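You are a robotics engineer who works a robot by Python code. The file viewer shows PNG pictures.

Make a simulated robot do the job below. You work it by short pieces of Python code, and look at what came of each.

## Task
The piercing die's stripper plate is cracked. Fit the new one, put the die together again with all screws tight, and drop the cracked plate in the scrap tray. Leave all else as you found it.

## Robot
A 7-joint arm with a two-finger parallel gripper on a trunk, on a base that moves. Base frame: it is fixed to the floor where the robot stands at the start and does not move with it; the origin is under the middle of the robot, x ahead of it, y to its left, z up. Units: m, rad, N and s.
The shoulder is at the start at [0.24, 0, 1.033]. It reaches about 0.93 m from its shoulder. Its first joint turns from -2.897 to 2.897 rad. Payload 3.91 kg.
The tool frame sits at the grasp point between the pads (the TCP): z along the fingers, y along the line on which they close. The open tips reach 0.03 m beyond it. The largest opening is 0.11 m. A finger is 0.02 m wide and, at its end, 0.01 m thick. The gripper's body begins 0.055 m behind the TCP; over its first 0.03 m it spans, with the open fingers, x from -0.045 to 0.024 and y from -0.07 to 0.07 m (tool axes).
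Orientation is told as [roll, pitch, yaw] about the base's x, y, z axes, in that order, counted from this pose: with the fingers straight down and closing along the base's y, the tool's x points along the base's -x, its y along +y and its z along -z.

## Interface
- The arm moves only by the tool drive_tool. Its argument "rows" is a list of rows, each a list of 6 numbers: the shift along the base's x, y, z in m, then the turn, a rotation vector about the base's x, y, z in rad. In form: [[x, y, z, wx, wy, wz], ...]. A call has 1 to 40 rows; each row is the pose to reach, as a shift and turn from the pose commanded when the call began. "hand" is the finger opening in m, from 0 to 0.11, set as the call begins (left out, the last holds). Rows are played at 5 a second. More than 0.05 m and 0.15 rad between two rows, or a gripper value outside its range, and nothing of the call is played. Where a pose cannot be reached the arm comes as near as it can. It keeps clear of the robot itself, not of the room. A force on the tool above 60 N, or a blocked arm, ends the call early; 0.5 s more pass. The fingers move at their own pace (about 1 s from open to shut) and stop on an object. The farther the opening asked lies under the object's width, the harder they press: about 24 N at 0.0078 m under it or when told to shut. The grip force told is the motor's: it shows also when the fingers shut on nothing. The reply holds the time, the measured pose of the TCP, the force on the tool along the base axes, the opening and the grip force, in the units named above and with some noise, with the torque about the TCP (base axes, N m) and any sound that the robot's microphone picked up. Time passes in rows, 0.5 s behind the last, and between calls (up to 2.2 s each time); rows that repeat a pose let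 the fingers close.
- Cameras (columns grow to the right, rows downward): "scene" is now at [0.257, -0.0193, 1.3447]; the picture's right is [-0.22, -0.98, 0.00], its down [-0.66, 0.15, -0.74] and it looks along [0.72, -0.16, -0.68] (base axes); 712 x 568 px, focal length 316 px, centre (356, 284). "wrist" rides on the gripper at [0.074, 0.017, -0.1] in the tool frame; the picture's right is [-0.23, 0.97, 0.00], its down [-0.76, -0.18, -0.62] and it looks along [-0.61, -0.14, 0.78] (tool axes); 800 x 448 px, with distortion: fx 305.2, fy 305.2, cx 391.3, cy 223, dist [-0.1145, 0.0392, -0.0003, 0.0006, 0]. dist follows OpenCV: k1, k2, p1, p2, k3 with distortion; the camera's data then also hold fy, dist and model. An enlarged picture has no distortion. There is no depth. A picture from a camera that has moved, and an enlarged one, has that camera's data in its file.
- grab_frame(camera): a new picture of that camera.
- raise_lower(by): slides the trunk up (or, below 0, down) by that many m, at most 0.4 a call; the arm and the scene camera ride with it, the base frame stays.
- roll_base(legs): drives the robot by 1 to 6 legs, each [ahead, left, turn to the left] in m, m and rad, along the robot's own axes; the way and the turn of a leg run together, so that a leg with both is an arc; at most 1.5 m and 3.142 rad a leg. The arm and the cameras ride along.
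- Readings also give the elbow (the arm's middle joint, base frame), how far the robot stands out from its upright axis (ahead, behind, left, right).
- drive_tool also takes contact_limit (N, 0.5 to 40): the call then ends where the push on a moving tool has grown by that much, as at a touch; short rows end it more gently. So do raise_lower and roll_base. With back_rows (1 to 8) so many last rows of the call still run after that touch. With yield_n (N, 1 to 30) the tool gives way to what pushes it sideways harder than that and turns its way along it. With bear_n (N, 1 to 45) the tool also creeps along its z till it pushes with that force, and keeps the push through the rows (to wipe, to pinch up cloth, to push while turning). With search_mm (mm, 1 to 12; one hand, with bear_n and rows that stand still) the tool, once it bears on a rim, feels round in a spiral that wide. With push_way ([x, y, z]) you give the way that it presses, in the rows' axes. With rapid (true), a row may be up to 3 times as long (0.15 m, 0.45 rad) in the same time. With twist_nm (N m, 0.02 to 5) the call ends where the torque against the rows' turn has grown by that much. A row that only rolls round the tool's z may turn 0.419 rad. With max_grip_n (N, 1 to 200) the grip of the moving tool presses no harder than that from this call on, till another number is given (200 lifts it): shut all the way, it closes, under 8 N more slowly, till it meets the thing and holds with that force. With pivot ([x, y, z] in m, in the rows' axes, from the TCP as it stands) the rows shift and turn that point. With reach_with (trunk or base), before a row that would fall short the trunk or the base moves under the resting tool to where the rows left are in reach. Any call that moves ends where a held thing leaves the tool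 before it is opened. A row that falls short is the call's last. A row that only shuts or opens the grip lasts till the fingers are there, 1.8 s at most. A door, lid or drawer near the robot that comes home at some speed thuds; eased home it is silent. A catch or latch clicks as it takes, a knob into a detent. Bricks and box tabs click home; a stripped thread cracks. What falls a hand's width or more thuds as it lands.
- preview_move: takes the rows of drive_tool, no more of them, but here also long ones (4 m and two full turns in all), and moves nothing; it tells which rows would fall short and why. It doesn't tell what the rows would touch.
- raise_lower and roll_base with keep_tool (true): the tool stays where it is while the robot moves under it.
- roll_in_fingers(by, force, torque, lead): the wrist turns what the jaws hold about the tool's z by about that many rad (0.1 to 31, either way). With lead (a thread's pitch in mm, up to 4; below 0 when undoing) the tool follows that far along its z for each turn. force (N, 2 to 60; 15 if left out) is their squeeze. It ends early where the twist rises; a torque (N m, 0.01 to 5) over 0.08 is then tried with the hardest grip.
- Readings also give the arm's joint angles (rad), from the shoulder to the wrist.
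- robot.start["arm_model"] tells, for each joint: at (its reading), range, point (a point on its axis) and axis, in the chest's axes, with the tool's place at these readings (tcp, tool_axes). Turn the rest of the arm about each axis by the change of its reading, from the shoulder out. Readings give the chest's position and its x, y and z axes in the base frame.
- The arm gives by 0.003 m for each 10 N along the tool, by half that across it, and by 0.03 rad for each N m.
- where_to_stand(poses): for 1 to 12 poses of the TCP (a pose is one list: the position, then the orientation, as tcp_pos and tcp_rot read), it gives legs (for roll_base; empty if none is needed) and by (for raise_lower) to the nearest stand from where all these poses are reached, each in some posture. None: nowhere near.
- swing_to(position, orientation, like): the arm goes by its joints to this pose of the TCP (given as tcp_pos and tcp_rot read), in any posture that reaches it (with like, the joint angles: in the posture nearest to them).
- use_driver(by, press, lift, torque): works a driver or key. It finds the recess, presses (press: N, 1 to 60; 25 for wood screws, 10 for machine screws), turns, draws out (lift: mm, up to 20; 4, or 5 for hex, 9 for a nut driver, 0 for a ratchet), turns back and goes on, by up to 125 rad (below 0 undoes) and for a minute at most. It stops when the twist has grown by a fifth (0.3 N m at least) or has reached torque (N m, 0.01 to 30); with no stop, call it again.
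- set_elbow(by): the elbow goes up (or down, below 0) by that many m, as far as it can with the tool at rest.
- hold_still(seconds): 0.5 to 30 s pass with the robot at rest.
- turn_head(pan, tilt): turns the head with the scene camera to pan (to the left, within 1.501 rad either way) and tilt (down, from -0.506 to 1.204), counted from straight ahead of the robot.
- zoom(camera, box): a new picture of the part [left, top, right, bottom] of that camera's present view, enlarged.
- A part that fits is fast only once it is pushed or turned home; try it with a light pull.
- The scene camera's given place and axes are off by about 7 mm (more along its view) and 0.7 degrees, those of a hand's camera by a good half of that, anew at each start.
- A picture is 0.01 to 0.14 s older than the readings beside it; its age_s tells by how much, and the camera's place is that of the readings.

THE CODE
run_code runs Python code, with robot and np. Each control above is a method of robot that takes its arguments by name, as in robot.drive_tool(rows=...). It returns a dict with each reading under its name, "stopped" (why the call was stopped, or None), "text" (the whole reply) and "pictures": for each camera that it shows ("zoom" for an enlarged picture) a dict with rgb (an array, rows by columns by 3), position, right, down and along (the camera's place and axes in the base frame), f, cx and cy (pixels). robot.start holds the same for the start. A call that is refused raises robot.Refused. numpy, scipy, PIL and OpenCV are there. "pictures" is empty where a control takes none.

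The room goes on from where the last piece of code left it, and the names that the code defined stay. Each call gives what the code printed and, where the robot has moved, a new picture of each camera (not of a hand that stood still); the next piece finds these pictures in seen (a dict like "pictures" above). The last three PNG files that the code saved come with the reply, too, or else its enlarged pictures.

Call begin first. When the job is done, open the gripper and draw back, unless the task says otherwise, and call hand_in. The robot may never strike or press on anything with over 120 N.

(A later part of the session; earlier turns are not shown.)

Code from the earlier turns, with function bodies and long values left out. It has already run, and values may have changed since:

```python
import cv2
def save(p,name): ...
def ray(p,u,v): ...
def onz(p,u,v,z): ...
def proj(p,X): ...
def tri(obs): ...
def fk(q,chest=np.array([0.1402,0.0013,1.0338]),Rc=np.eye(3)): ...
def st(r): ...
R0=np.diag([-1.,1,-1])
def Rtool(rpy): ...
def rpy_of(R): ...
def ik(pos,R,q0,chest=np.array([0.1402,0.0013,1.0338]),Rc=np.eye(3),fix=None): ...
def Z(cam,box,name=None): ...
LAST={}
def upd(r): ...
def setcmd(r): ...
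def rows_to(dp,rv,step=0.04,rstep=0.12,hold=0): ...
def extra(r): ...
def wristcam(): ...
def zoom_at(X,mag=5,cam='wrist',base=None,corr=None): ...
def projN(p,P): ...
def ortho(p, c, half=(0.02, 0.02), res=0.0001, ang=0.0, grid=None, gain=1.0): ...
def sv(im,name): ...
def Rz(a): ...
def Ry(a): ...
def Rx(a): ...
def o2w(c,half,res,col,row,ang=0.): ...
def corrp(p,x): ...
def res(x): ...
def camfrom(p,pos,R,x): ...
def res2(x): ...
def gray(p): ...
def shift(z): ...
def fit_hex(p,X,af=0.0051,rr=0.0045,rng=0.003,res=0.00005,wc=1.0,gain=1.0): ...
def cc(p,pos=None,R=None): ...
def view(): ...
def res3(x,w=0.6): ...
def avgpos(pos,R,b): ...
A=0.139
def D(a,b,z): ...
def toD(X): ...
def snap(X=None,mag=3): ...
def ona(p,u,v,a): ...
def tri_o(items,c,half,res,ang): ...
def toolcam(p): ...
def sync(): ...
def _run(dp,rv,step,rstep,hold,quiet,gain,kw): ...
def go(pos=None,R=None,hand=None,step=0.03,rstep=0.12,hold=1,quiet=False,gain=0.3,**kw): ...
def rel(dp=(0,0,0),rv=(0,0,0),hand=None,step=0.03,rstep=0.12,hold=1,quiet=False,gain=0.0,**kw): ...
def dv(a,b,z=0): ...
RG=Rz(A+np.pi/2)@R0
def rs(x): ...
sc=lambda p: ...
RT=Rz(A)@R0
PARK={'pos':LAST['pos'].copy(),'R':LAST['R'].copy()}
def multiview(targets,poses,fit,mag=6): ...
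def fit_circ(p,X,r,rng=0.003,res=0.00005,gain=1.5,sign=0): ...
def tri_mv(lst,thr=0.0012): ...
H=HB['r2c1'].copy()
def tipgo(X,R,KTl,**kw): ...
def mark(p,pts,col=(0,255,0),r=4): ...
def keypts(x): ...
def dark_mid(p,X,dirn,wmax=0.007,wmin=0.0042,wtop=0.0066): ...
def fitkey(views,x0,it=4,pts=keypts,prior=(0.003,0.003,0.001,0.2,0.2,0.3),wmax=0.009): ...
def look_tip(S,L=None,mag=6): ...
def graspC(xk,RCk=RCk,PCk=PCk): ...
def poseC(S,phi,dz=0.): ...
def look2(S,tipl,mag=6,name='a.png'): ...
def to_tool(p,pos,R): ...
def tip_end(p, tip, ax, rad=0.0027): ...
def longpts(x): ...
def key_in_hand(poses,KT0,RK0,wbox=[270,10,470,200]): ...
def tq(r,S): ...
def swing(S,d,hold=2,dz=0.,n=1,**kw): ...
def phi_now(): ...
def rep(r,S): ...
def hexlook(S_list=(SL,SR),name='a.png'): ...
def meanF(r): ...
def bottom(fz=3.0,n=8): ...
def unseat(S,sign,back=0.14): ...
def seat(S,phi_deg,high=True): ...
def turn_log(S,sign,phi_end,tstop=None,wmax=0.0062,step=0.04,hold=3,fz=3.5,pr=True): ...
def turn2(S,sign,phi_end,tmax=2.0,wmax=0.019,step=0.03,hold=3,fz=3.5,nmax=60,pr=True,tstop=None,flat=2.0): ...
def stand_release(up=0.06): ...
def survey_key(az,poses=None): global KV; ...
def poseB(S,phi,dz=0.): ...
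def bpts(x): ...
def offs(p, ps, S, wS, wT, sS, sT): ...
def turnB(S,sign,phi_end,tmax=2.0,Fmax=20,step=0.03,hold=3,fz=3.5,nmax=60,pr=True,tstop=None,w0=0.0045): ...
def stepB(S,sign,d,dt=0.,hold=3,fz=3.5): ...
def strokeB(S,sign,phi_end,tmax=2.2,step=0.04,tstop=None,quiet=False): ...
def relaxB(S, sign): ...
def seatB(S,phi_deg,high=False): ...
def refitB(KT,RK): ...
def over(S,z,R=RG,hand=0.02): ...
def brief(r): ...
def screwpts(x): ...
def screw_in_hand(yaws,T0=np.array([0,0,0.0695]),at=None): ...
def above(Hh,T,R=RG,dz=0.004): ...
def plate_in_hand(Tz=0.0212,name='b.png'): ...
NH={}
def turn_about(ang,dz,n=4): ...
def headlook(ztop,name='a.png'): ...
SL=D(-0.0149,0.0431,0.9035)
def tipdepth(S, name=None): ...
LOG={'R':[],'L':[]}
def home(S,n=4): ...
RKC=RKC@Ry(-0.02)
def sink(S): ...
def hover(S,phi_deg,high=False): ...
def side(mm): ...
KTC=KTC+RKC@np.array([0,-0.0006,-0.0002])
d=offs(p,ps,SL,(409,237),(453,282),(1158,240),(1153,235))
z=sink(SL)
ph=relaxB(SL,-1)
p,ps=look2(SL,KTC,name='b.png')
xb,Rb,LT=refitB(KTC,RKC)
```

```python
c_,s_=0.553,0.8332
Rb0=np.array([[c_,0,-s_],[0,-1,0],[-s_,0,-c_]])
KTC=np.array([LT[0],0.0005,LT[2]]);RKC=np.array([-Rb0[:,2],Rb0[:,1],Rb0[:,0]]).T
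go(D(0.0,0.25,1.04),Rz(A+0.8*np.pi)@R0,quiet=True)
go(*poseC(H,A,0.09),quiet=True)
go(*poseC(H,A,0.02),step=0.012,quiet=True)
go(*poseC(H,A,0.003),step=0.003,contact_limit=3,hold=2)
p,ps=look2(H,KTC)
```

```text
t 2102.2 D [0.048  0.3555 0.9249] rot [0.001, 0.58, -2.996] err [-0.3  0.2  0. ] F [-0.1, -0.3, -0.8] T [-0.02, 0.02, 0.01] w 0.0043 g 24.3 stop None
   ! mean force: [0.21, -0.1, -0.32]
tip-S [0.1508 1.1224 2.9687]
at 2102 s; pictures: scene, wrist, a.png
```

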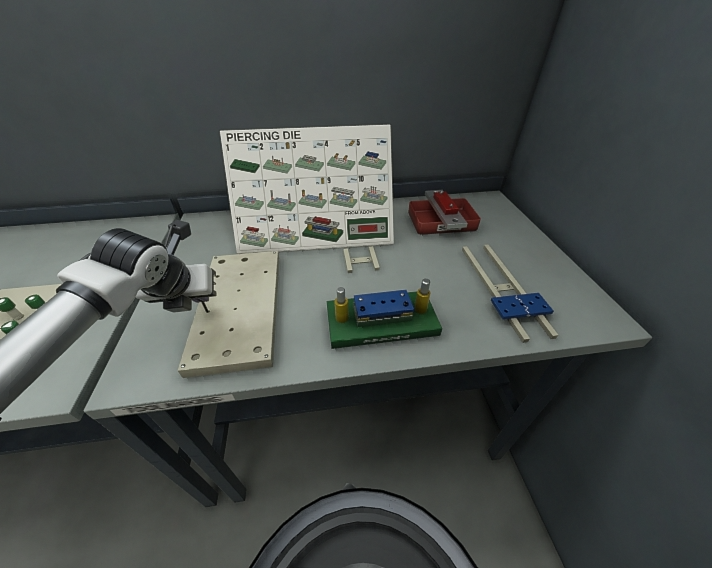

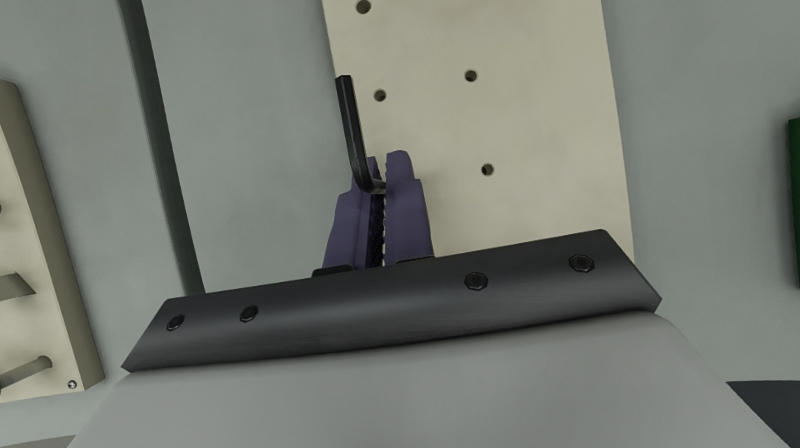

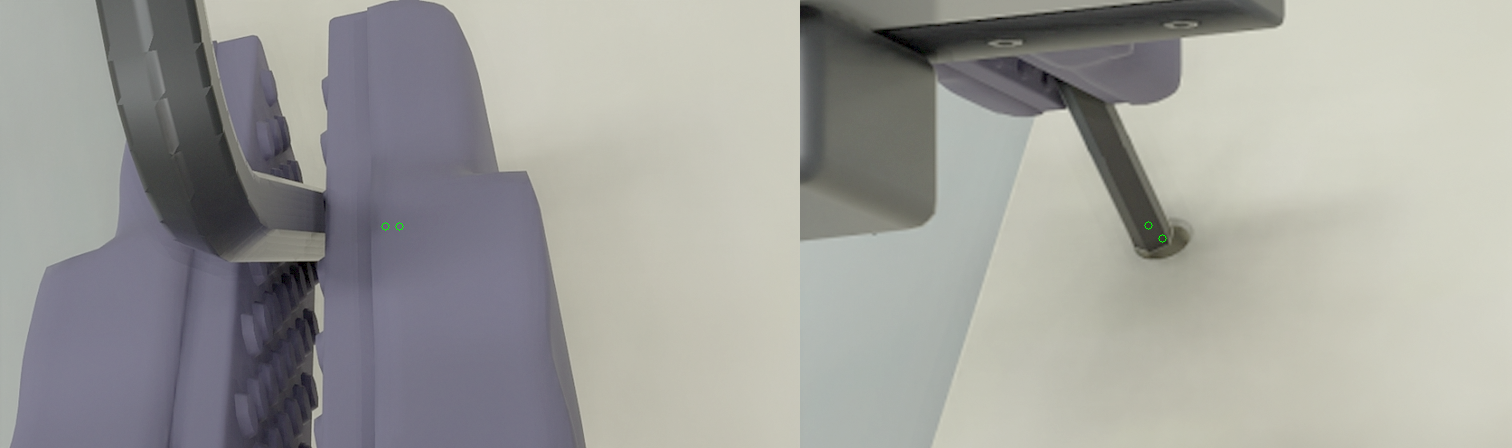

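```python
def solve_lat(ps,S,sS,sT,h):
    f=lambda uv:np.array([uv[0]-800,uv[1]+60],float)
    o=proj(ps,S)-f(sS);u=f(sT)+o
    o_,d_=ray(ps,*u);X=o_+d_*((S[2]+h-o_[2])/d_[2]);print('tip-S',(toD(X)-toD(S))*1000);return X-S
for h in (0.001,0.002,0.003): d=solve_lat(ps,H,(1162,239),(1152,241),h)
d=solve_lat(ps,H,(1162,239),(1152,241),0.002)
rel((-d[0],-d[1],0),hold=3,quiet=True)
p,ps=look2(H,KTC,name='b.png')
r=rel((0,0,-0.008),step=0.001,contact_limit=2.5)
p,ps=look2(H,KTC)
```

```text
tip-S [-1.2033  0.8814  1.    ]
tip-S [-2.2055  0.3771  2.    ]
tip-S [-3.2078 -0.1273  3.    ]
tip-S [-2.2055  0.3771  2.    ]
tip-S [1.6393 1.1161 3.3437]
t 2104.7 D [0.0508 0.3545 0.9224] rot [0.001, 0.58, -2.996] err [ 0.4 -0.4  5.5] F [-0.4, -0.3, -0.7] T [-0.03, 0.03, 0.02] w 0.0043 g 23.5 stop stopped in row 5: the force on the tool changed by as much as was asked; the commanded pose now lies on the row's line, as far along as the tool got
   ! stopped in row 5: the force on the tool changed by as much as was asked; the commanded pose now lies on the row's line, as far along as the tool got
tip-S [ 1.9673 -0.3283  0.7387]
at 2105 s; pictures: scene, wrist, b.png, a.png
```

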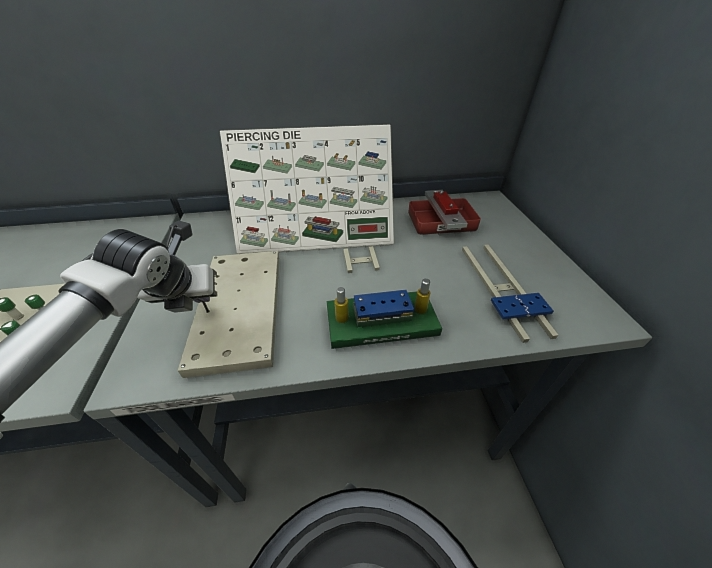

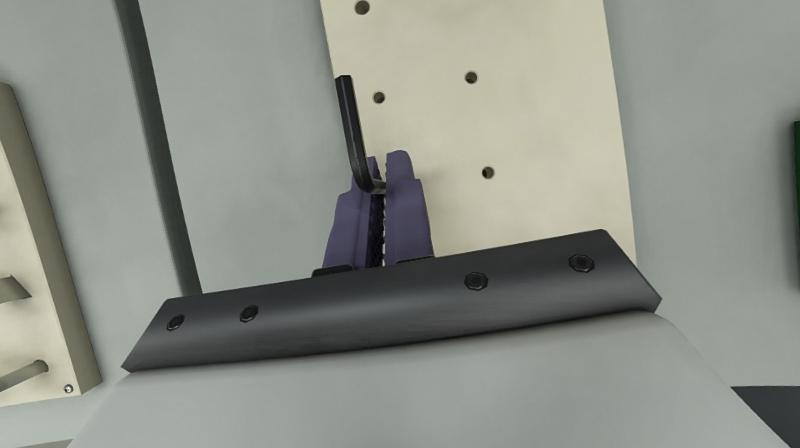

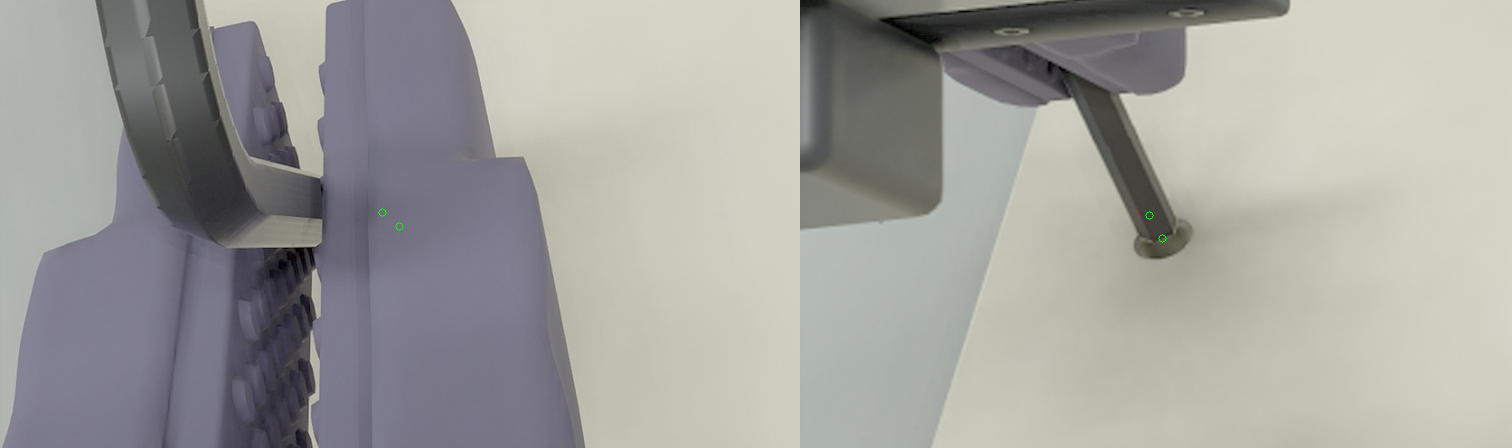

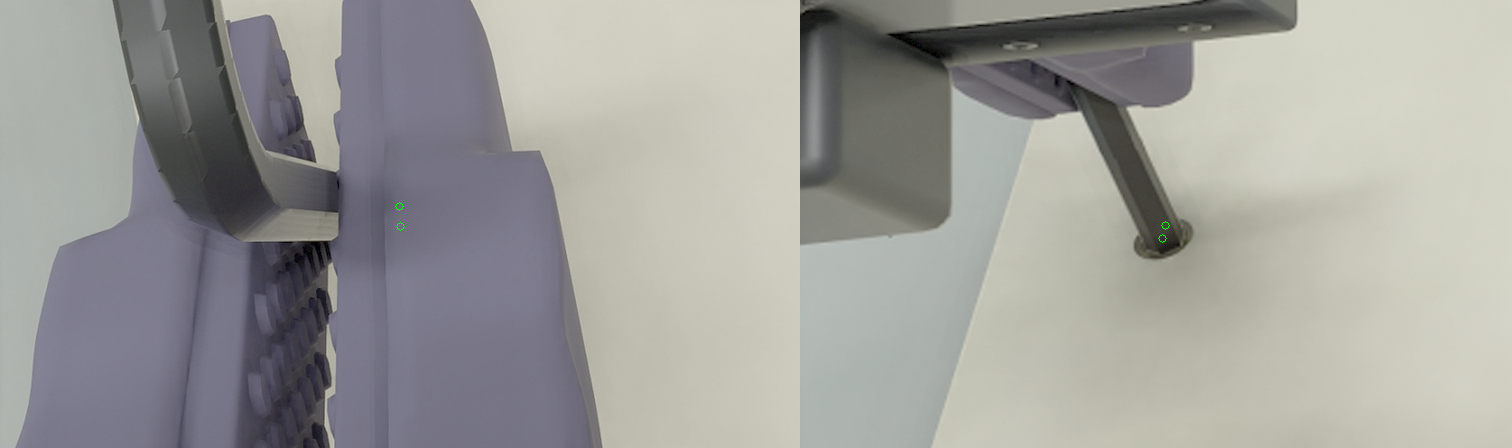

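```python
rel(dv(-0.0008,0.0005,0.0003),hold=2,quiet=True)
for i in range(7):
    r=rel((0,0,-0.004),step=0.001,contact_limit=2.5)
    if r['stopped']: break
print(tipdepth(H))
p,ps=look2(H,KTC)
```

```text
t 2106.6 D [0.0494 0.3548 0.9204] rot [0.001, 0.58, -2.996] err [-0.5 -0.3  1.7] F [0.2, 0.0, -0.6] T [-0.02, 0.01, -0.03] w 0.0043 g 23.8 stop None
t 2107.8 D [0.05   0.3557 0.9159] rot [0.001, 0.58, -2.996] err [-0.   0.6  1.2] F [-0.3, 0.7, 0.1] T [0.02, 0.02, -0.02] w 0.0043 g 24.3 stop None
t 2109.0 D [0.0491 0.3559 0.9108] rot [0.002, 0.582, -2.996] err [-0.9  0.7  0.1] F [0.7, -0.6, 0.3] T [-0.06, -0.03, 0.0] w 0.0043 g 24.1 stop None
t 2110.3 D [0.0492 0.3557 0.9066] rot [0.001, 0.58, -2.996] err [-0.8  0.5 -0.1] F [-0.6, -0.7, -0.2] T [-0.03, 0.02, -0.01] w 0.0043 g 24.4 stop None
t 2111.5 D [0.05   0.355  0.9034] rot [0.001, 0.58, -2.996] err [0.1 0.  0.7] F [0.2, -0.6, -0.1] T [-0.01, -0.01, -0.01] w 0.0043 g 23.4 stop None
t 2112.6 D [0.0498 0.3554 0.9017] rot [0.001, 0.582, -2.996] err [-0.2  0.3  3. ] F [-0.2, 0.5, 0.6] T [-0.02, -0.04, -0.02] w 0.0043 g 23.9 stop stopped in row 3: the force on the tool changed by as much as was asked; the commanded pose now lies on the row's line, as far along as the tool got
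   ! stopped in row 3: the force on the tool changed by as much as was asked; the commanded pose now lies on the row's line, as far along as the tool got
[  1.9072   0.3745 -20.0849]
tip-S [  1.9072   0.3745 -20.0849]
at 2113 s; pictures: scene, wrist, a.png
```

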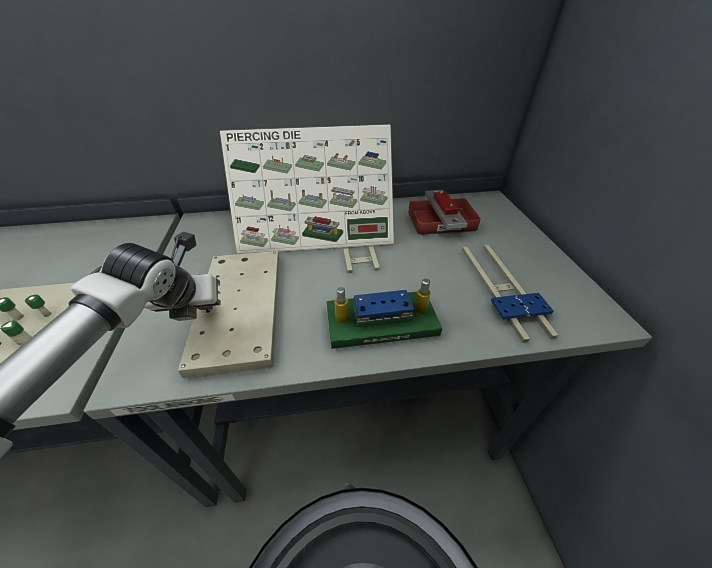

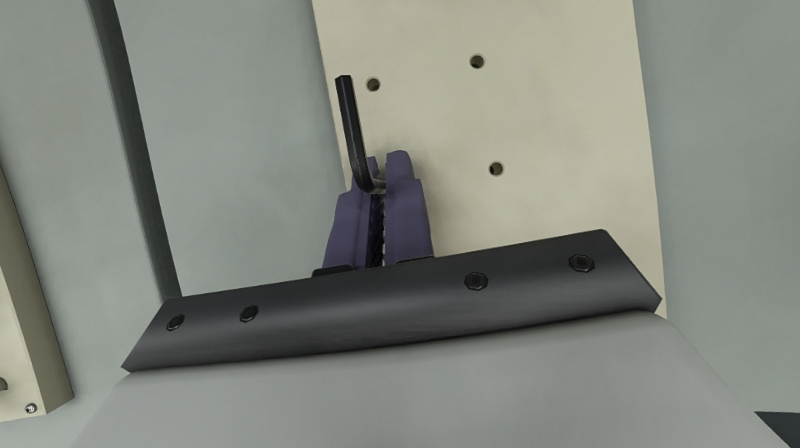

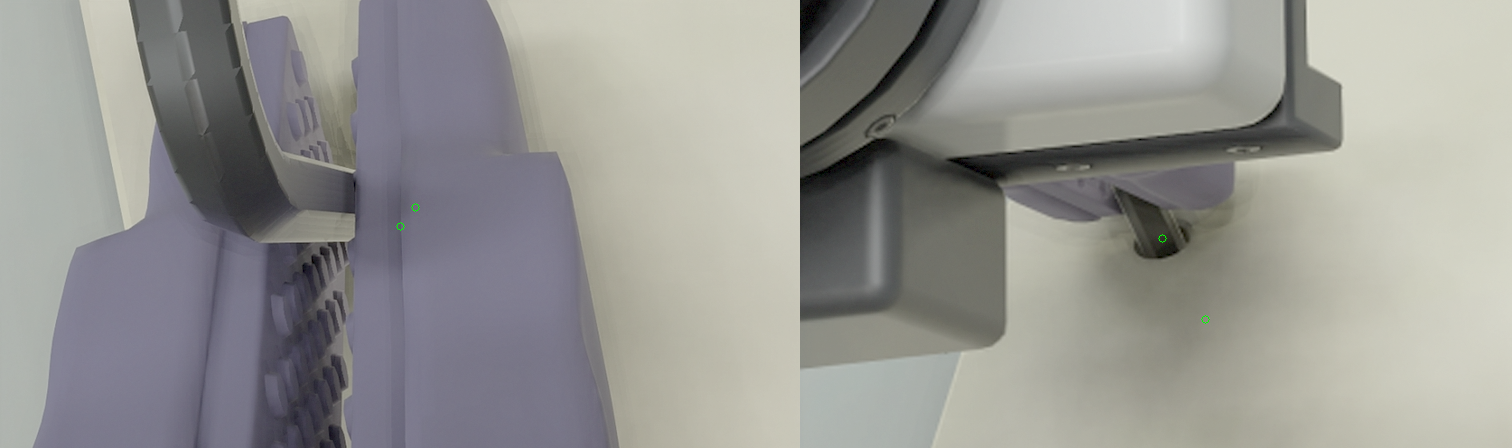

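```python
rel(hand=0.025,hold=4,quiet=True)
rel((0,0,0.04),step=0.008,quiet=True,contact_limit=4)
rel((0,0,0.07),step=0.015,quiet=True)
go(D(0.0,0.2,1.04),Rz(A+0.75*np.pi)@R0,hand=0.09,quiet=True)
go(D(0.0,0.02,1.02),RG,quiet=True)
T=dict(pL=D(-0.0012,0.0821,0.944),pR=D(0.0001,-0.0829,0.944),m1=D(-0.0006,0.0195,0.8984),m0=D(-0.0004,-0.0005,0.8984),m2=D(-0.0002,-0.0205,0.8984))
poses=[(D(0.0,0.0,1.03),RG),(D(0.0,-0.02,1.04),RG),(D(0.0,0.0,1.03),Rz(A+np.pi/2-0.6)@R0),(D(0.0,0.0,1.03),Rz(A+np.pi/2+0.7)@R0),(D(-0.01,0.0,1.02),Rz(A+np.pi)@R0),(D(0.01,0.0,1.02),Rz(A)@R0)]
poses=[poses[i] for i in (5,2,0,1,3,4)]
go(D(0.0,0.0,1.03),Rz(A+0.25*np.pi)@R0,quiet=True)
mv=multiview(T,poses,lambda p,X,k:fit_circ(p,X,0.0053 if k[0]=='m' else 0.006,gain=1.3),mag=6)
for k in T:
    X,e=tri_mv(mv[k]);NH[k]=X;print(k,toD(X),e,[np.round(toD(rr[0])[:2],4).tolist() for p,rr in mv[k]],[round(rr[1]*1000,1) for p,rr in mv[k]])
```

```text
pL [-0.0005  0.0825  0.9436] [0.0006, 0.0008, 0.0006, 0.0002, 0.0007] [[-0.0004, 0.083], [-0.0006, 0.0812], [-0.002, 0.0816], [-0.0003, 0.0814], [-0.0006, 0.0822], [-0.001, 0.0828]] [np.float64(5.9), np.float64(5.9), np.float64(6.5), np.float64(6.5), np.float64(6.4), np.float64(6.3)]
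pR [-0.0005 -0.0823  0.9445] [0.0005, 0.0008, 0.0006, 0.0009, 0.0005] [[-0.0002, -0.0821], [-0.0003, -0.0832], [0.0022, -0.08], [-0.0001, -0.0828], [-0.0004, -0.0815], [-0.0011, -0.0824]] [np.float64(5.8), np.float64(5.9), np.float64(5.8), np.float64(6.4), np.float64(6.4), np.float64(5.9)]
m1 [0.0001 0.019  0.8978] [0.0006, 0.0009, 0.0006, 0.001, 0.0007, 0.0006] [[0.0001, 0.0196], [-0.0001, 0.0179], [-0.0006, 0.0187], [0.0008, 0.0182], [0.0003, 0.0195], [-0.0004, 0.019]] [np.float64(5.3), np.float64(5.3), np.float64(5.3), np.float64(5.3), np.float64(5.3), np.float64(5.3)]
m0 [ 0.0002 -0.0011  0.8979] [0.0006, 0.0009, 0.0006, 0.001, 0.0007, 0.0007] [[0.0003, -0.0005], [0.0001, -0.0021], [-0.0004, -0.0013], [0.001, -0.0019], [0.0004, -0.0005], [-0.0003, -0.001]] [np.float64(5.3), np.float64(5.3), np.float64(5.3), np.float64(5.3), np.float64(5.3), np.float64(5.3)]
m2 [ 0.0004 -0.0212  0.8979] [0.0006, 0.0008, 0.0005, 0.0009, 0.0008, 0.0006] [[0.0004, -0.0206], [0.0002, -0.0221], [-0.0002, -0.0213], [0.0011, -0.0219], [0.0006, -0.0205], [-0.0002, -0.0211]] [np.float64(5.3), np.float64(5.3), np.float64(5.3), np.float64(5.3), np.float64(5.3), np.float64(5.3)]
at 2137 s; pictures: scene, wrist, a.png
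```

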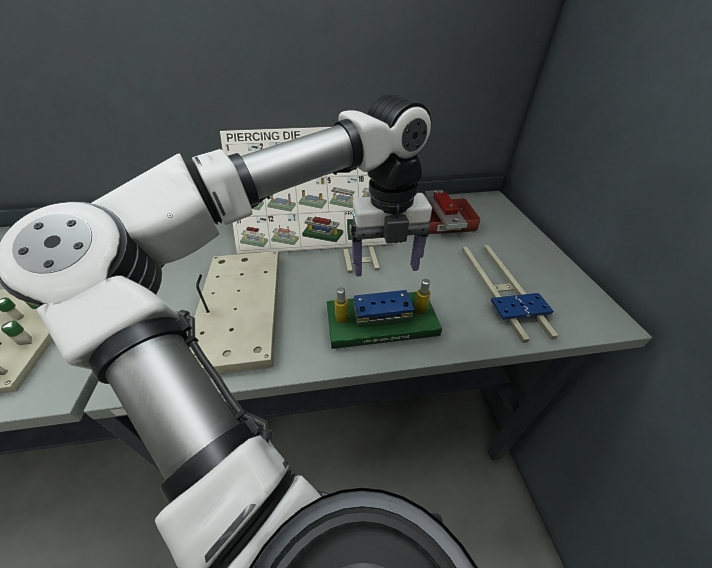

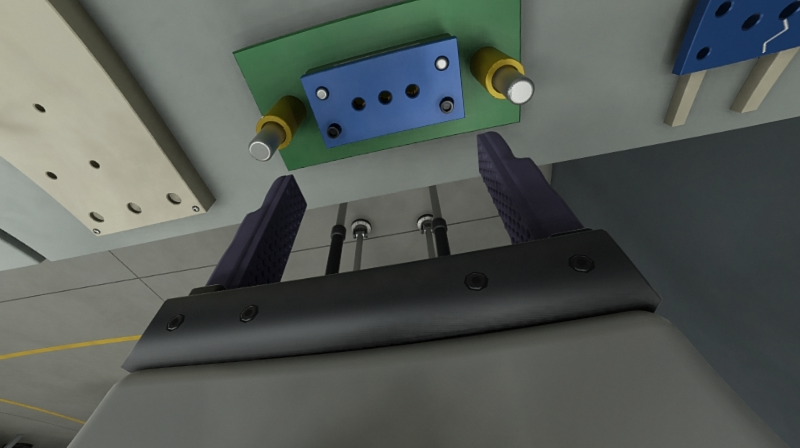

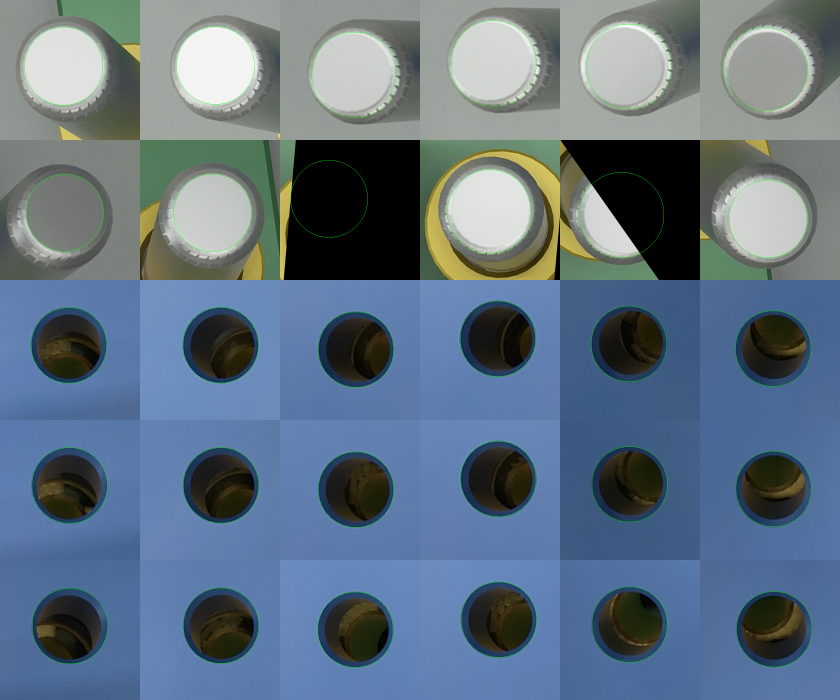

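```python
POSTS=(NH['pL'].copy(),NH['pR'].copy());M0=NH['m0'].copy()
print(PARK)
go(D(0.08,-0.03,1.05),RG,quiet=True)
go(D(0.16,-0.07,1.05),RT,hand=0.08,quiet=True)
upd(robot.roll_base(legs=[[0.18,-0.17,0]]));sync();brief(LAST['r']);print(LAST['r']['robot x, y, heading'])
go(D(0.3625,-0.2611,1.0),RT)
PKc=D(0.3625,-0.2611,0.8956)
p=snap(PKc,1.6);save(p,'a.png')
sv(ortho(p,PKc,(0.11,0.05),0.00025,ang=A,grid=0.01,gain=1.4).transpose(1,0,2)[::-1].copy(),'b.png')
```

```text
{'pos': array([ 1.0839, -0.2574,  0.9008]), 'R': array([[-0.9909, -0.1346,  0.0007],
       [-0.1346,  0.9909,  0.0021],
       [-0.001 ,  0.002 , -1.    ]])}
[] [ 0.3147 -0.2642  1.0497] [-0.002, -0.004, 0.136] 0.0796 0.1 [0.7, -0.1, 0.1] [-0.01, 0.0, 0.0] 2146.0
[0.1858, -0.1693, -0.005]
t 2147.2 D [ 0.3617 -0.261   0.9992] rot [-0.002, -0.004, 0.136] err [-0.8  0.  -0.8] F [0.2, -0.4, -0.3] T [0.02, 0.0, -0.03] w 0.0796 g 0.0 stop None
at 2147 s; pictures: scene, wrist, a.png, b.png
```

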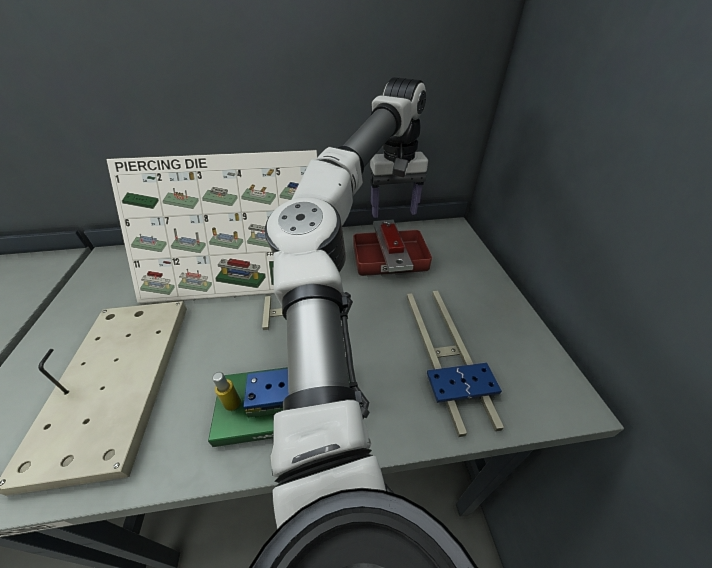

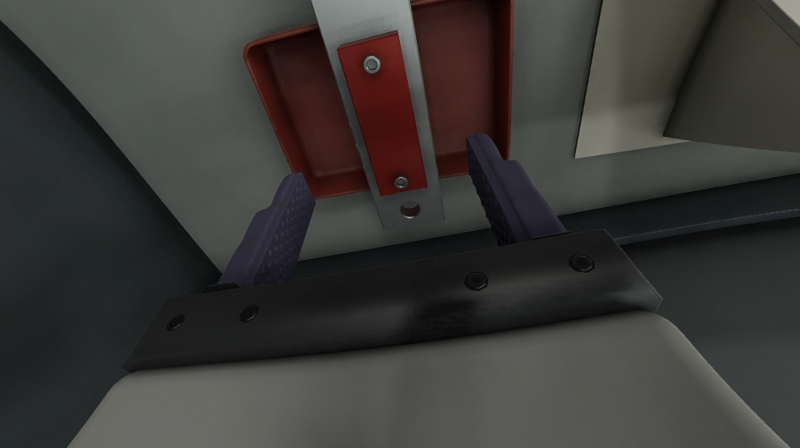

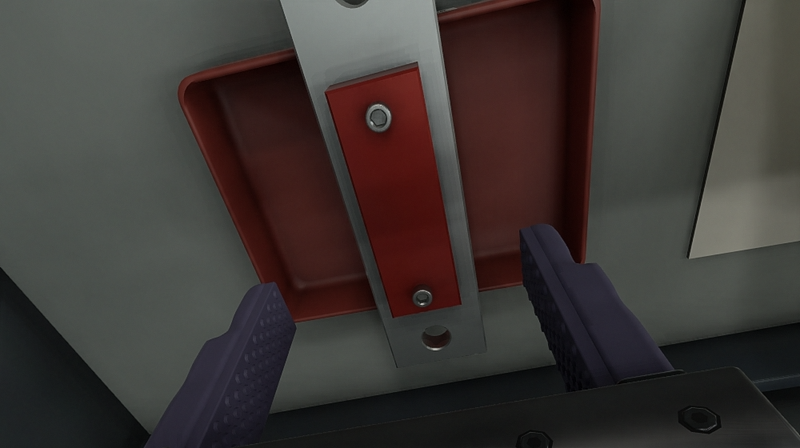

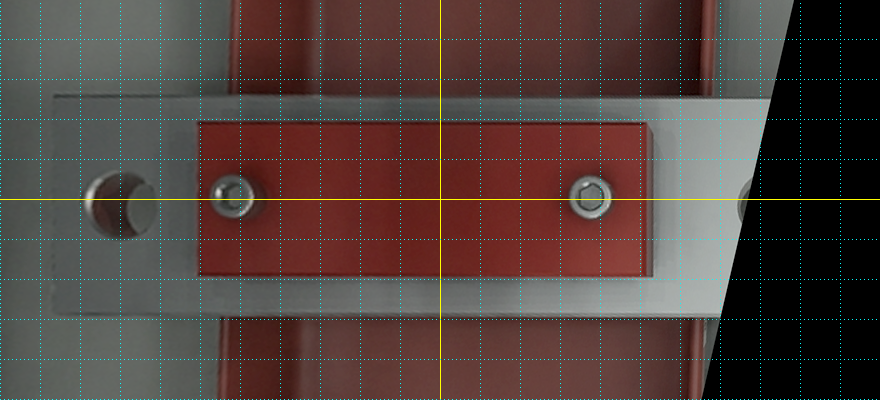

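```python
T=dict(n=D(0.3225,-0.2600,0.917),f=D(0.4025,-0.2600,0.917))
poses=[(D(0.3625,-0.26,0.99),RT),(D(0.345,-0.26,0.99),RT),(D(0.3625,-0.26,0.99),Rz(A+0.6)@R0),(D(0.3625,-0.26,0.99),Rz(A-0.5)@R0),(D(0.3625,-0.26,0.96),RT)]
mv=multiview(T,poses,lambda p,X,k:fit_hex(p,X,gain=1.3),mag=6)
for k in T:
    X,e=tri_mv(mv[k]);NH[k]=X;print(k,toD(X),e,[np.round(toD(rr[0])[:2],4).tolist() for p,rr in mv[k]],[round(np.degrees(rr[1]),1) for p,rr in mv[k]])
print(toD((NH['n']+NH['f'])/2))
```

```text
n [ 0.3214 -0.2597  0.9156] [0.0003, 0.0006, 0.0002, 0.0005, 0.0002] [[0.3214, -0.2597], [0.3206, -0.2593], [0.321, -0.2598], [0.3217, -0.2597], [0.3211, -0.2594]] [np.float64(9.0), np.float64(8.0), np.float64(8.0), np.float64(8.0), np.float64(8.0)]
f [ 0.402  -0.26    0.9157] [0.0002, 0.0007, 0.0001, 0.0005, 0.0002] [[0.4014, -0.26], [0.4003, -0.2595], [0.4011, -0.2602], [0.4017, -0.26], [0.4012, -0.2598]] [np.float64(8.0), np.float64(7.0), np.float64(7.0), np.float64(9.0), np.float64(8.0)]
[ 0.3617 -0.2599  0.9157]
at 2156 s; pictures: scene, wrist, a.png
```

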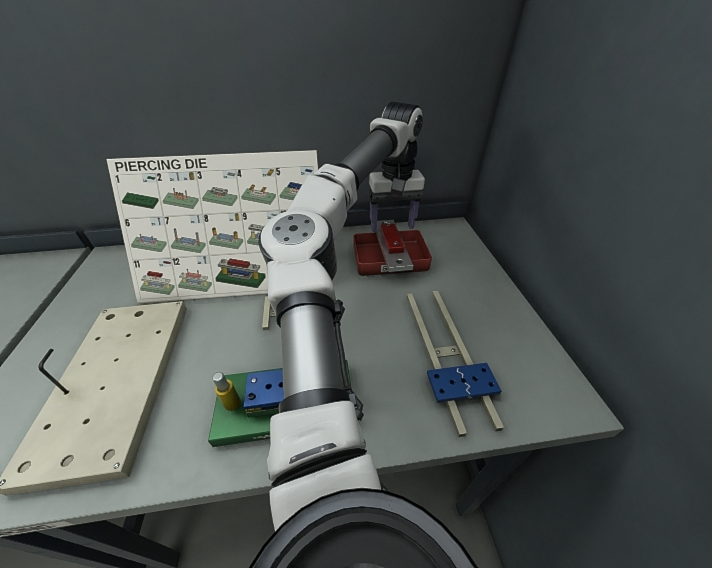

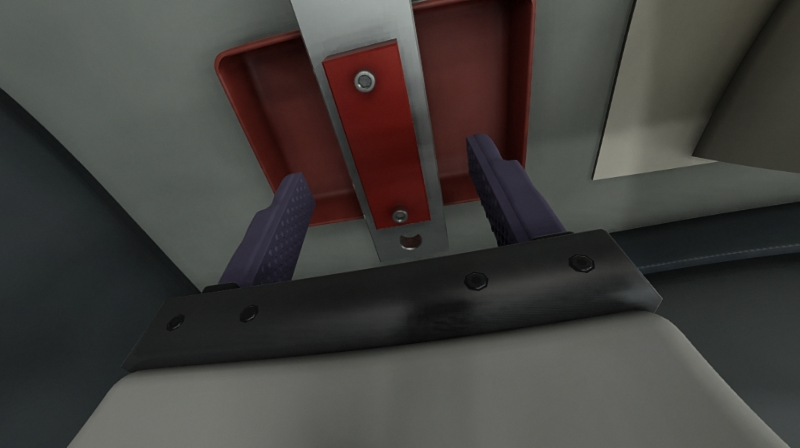

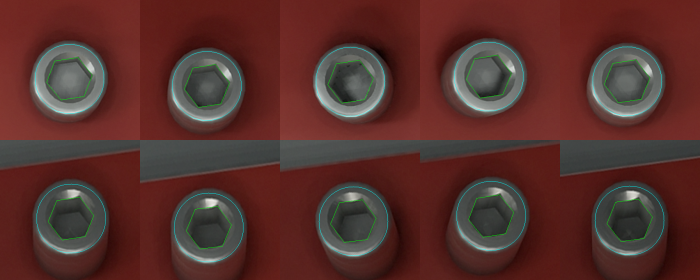

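```python
RT2=Rz(A-0.003)@R0
go(D(0.3615,-0.2599,0.93),RT2,hand=0.075,step=0.008,contact_limit=4)
go(D(0.3615,-0.2599,0.900),RT2,step=0.004,contact_limit=4,hold=2)
rel(hand=0.062,hold=3,quiet=True)
rel(hand=0.0,hold=6)
rel((0,0,0.004),step=0.001,hold=3)
rel((0,0,0.04),step=0.005,hold=3)
rel((0,0,0.08),step=0.012,hold=3)
```

```text
t 2158.0 D [ 0.3621 -0.2609  0.9288] rot [0.003, 0.002, 0.138] err [ 0.7 -0.9 -1.2] F [-0.1, 0.4, -0.5] T [-0.01, 0.0, -0.01] w 0.0748 g 0.1 stop None
t 2160.2 D [ 0.3604 -0.2604  0.9003] rot [0.003, 0.002, 0.138] err [-1.  -0.6  0.3] F [-0.6, 0.1, 0.4] T [-0.01, -0.02, -0.01] w 0.0748 g 0.0 stop None
   ! mean force: [0.12, -0.41, 0.03]
t 2163.6 D [ 0.3605 -0.2607  0.9004] rot [0.002, 0.002, 0.137] err [-0.6 -0.8  0.3] F [0.0, 0.0, 0.5] T [0.0, 0.01, 0.04] w 0.0559 g 24.2 stop None
   ! mean force: [0.05, -0.15, 0.19]
t 2165.1 D [ 0.3625 -0.2599  0.8993] rot [0.002, 0.003, 0.137] err [ 1.3  0.3 -4.8] F [-0.6, 0.5, -8.9] T [-0.04, -0.03, -0.04] w 0.0559 g 23.8 stop None
   ! mean force: [-0.07, -0.06, -9.01]
t 2168.1 D [ 0.3628 -0.26    0.9431] rot [0.002, 0.003, 0.137] err [ 1.6  0.2 -1. ] F [0.0, 0.5, -9.5] T [-0.01, 0.02, 0.04] w 0.0559 g 23.6 stop None
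   ! mean force: [-0.23, -0.04, -9.67]
t 2170.1 D [ 0.3607 -0.2604  1.0259] rot [0.002, 0.003, 0.137] err [-0.4 -0.5  1.8] F [-0.5, 0.7, -8.5] T [0.01, 0.03, -0.01] w 0.0559 g 23.7 stop None
   ! mean force: [-0.17, -0.1, -8.89]
at 2170 s; pictures: scene, wrist
```

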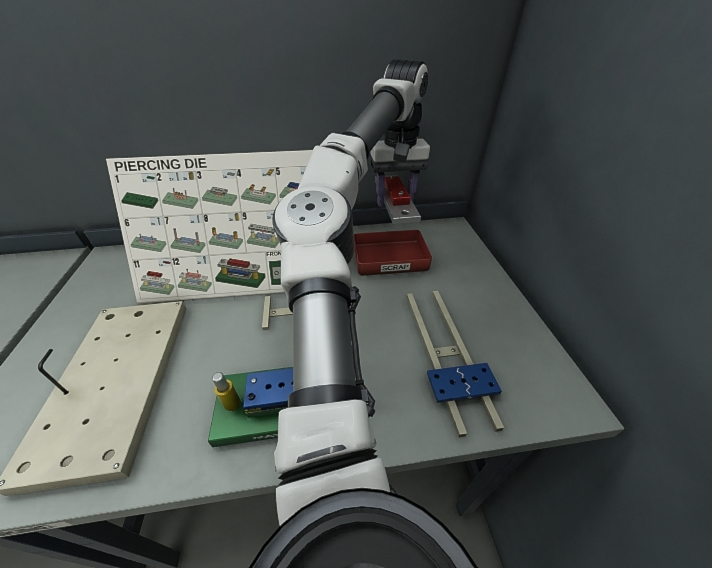

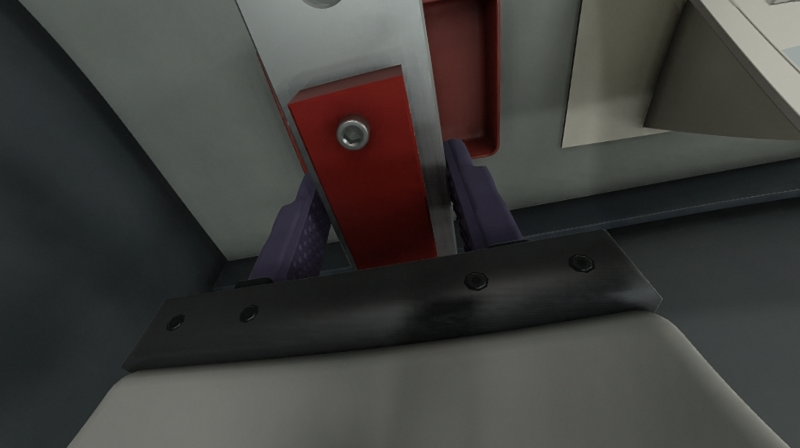

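```python
go(D(0.34,-0.26,1.05),RT,step=0.012,quiet=True)
go(D(0.17,-0.24,1.05),RT,step=0.015,quiet=True)
upd(robot.roll_base(legs=[[-0.18,0.17,0.005]]));sync();brief(LAST['r']);print(LAST['r']['robot x, y, heading'])
go(D(0.0,-0.02,1.05),RG,step=0.015,rstep=0.08,hold=2)
print(LAST['q'])
b=wristcam()
X=np.array([0.04,0,-0.0163]);p=toolcam(zoom_at(X,6,base=b,corr=toolcam));rr=fit_hex(p,X,gain=1.3);print(rr[0],np.degrees(rr[1]))
X2=np.array([0.0825,0,0.0055]);p2=toolcam(zoom_at(X2,4,base=b,corr=toolcam))
sv(np.hstack([cv2.resize(rr[-1],(400,400)),ortho(p2,X2,(0.016,0.04),0.00008,grid=0.005,gain=1.3)]),'a.png')
s=robot.grab_frame(camera='scene')['pictures']['scene']
ps=sc(zoom_at(LAST['pos']-[0,0,0.02],4,cam='scene',base=s,corr=sc));save(ps,'b.png')
```

```text
[] [ 0.0118 -0.0407  1.0495] [0.003, 0.004, 0.141] 0.0559 23.9 [-0.5, -0.8, -9.6] [-0.01, 0.01, 0.0] 2190.3
[-0.0009, 0.0009, 0.006]
t 2194.9 D [ 0.0002 -0.0223  1.0496] rot [0.001, 0.0, 1.708] err [ 0.5 -2.2 -0.4] F [-0.2, 1.1, -10.5] T [0.0, 0.02, 0.01] w 0.0559 g 23.8 stop None
   ! mean force: [0.04, 0.05, -9.62]
[-0.819  1.986  1.297  1.761  1.107  1.737  0.396]
[ 0.0396  0.0001 -0.0163] 59.99999999999997
at 2195 s; pictures: scene, wrist, a.png, b.png
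```

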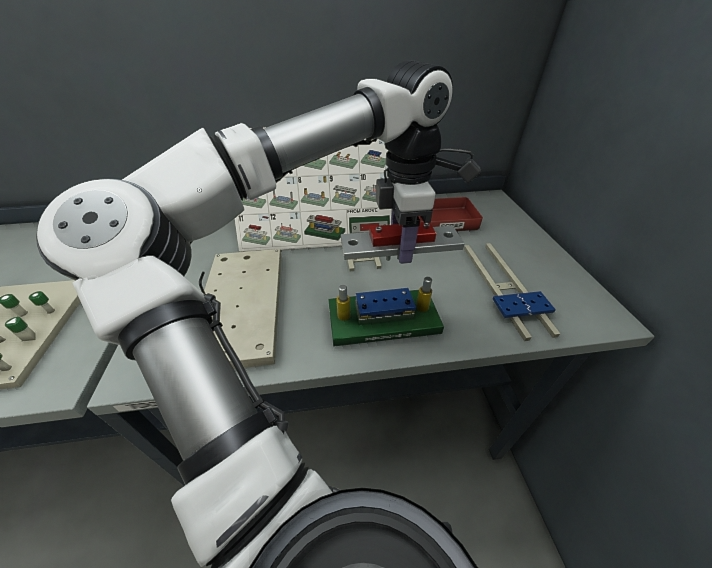

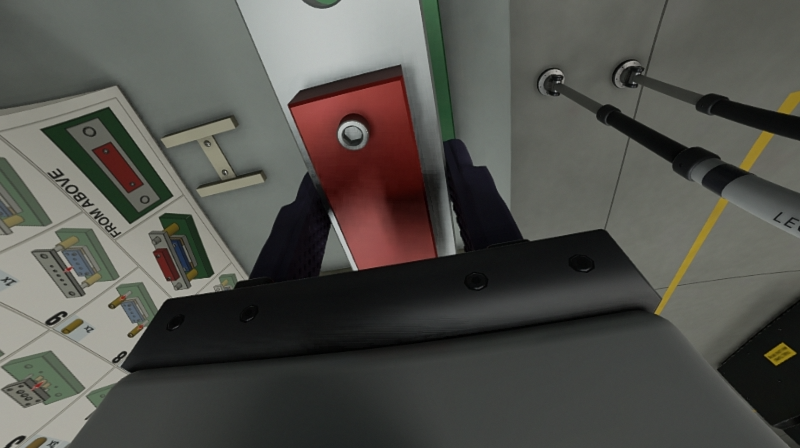

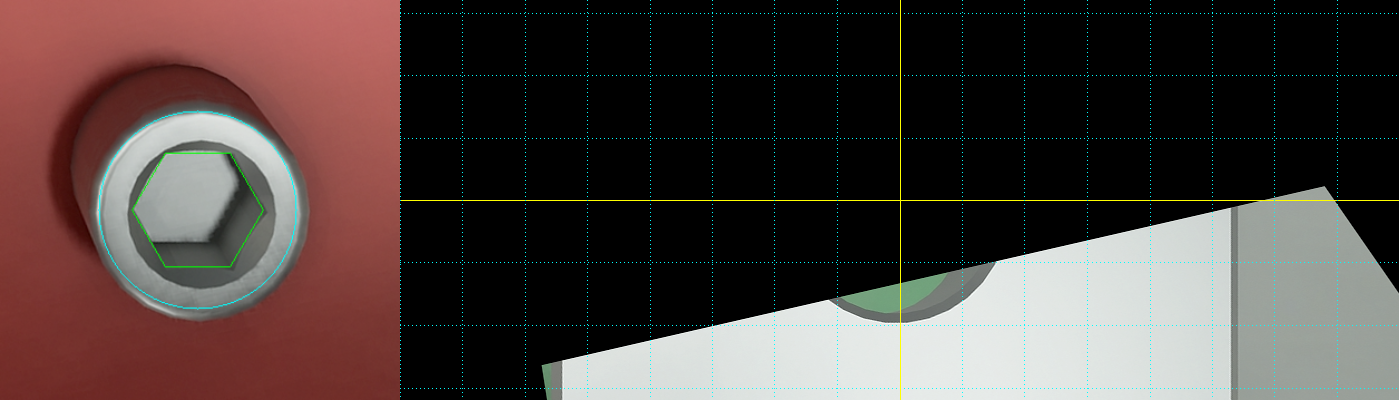

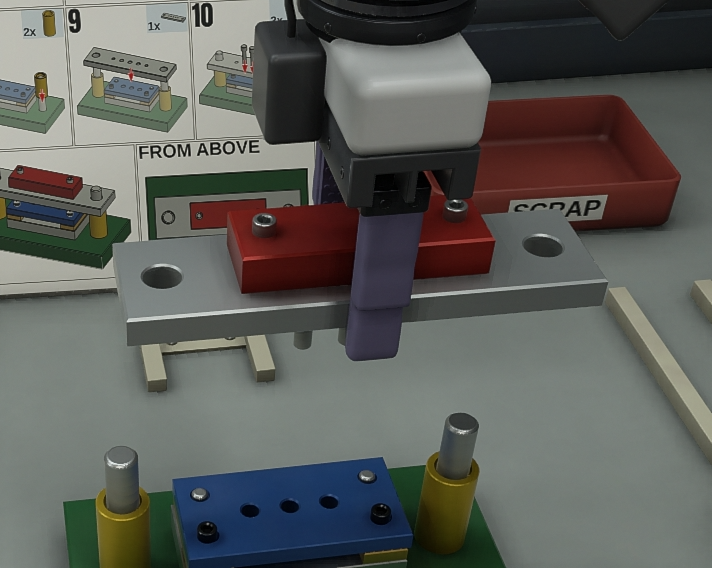

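```python
RU=Rz(A+0.005+np.pi/2)@R0
go(D(0.0,-0.0008,1.0),RU,step=0.008)
go(D(0.0,-0.0008,0.967),RU,step=0.004,contact_limit=4,hold=2)
s=robot.grab_frame(camera='scene')['pictures']['scene']
ims=[]
for P in POSTS:
    ps=sc(zoom_at(P+[0,0,0.008],12,cam='scene',base=s,corr=sc));ims.append(mark(ps,[P,P+[0,0,0.018]]))
sv(np.hstack(ims),'a.png')
w=Z('wrist',[250,0,400,84]);sv((255*(np.asarray(w['rgb'])/255.)**(1/1.3)).astype(np.uint8),'b.png')
```

```text
t 2196.8 D [ 0.0008 -0.001   1.0004] rot [0.0, 0.001, 1.716] err [ 0.8 -0.1  0.4] F [0.5, 1.0, -9.4] T [-0.02, -0.02, 0.01] w 0.0559 g 24.1 stop None
t 2199.4 D [ 0.0001 -0.0011  0.9684] rot [0.0, 0.001, 1.716] err [ 0.1 -0.3  1.4] F [0.4, 0.3, -9.7] T [-0.04, 0.0, 0.0] w 0.0559 g 23.9 stop None
   ! mean force: [-0.14, 0.0, -9.69]
at 2199 s; pictures: scene, wrist, a.png, b.png
```

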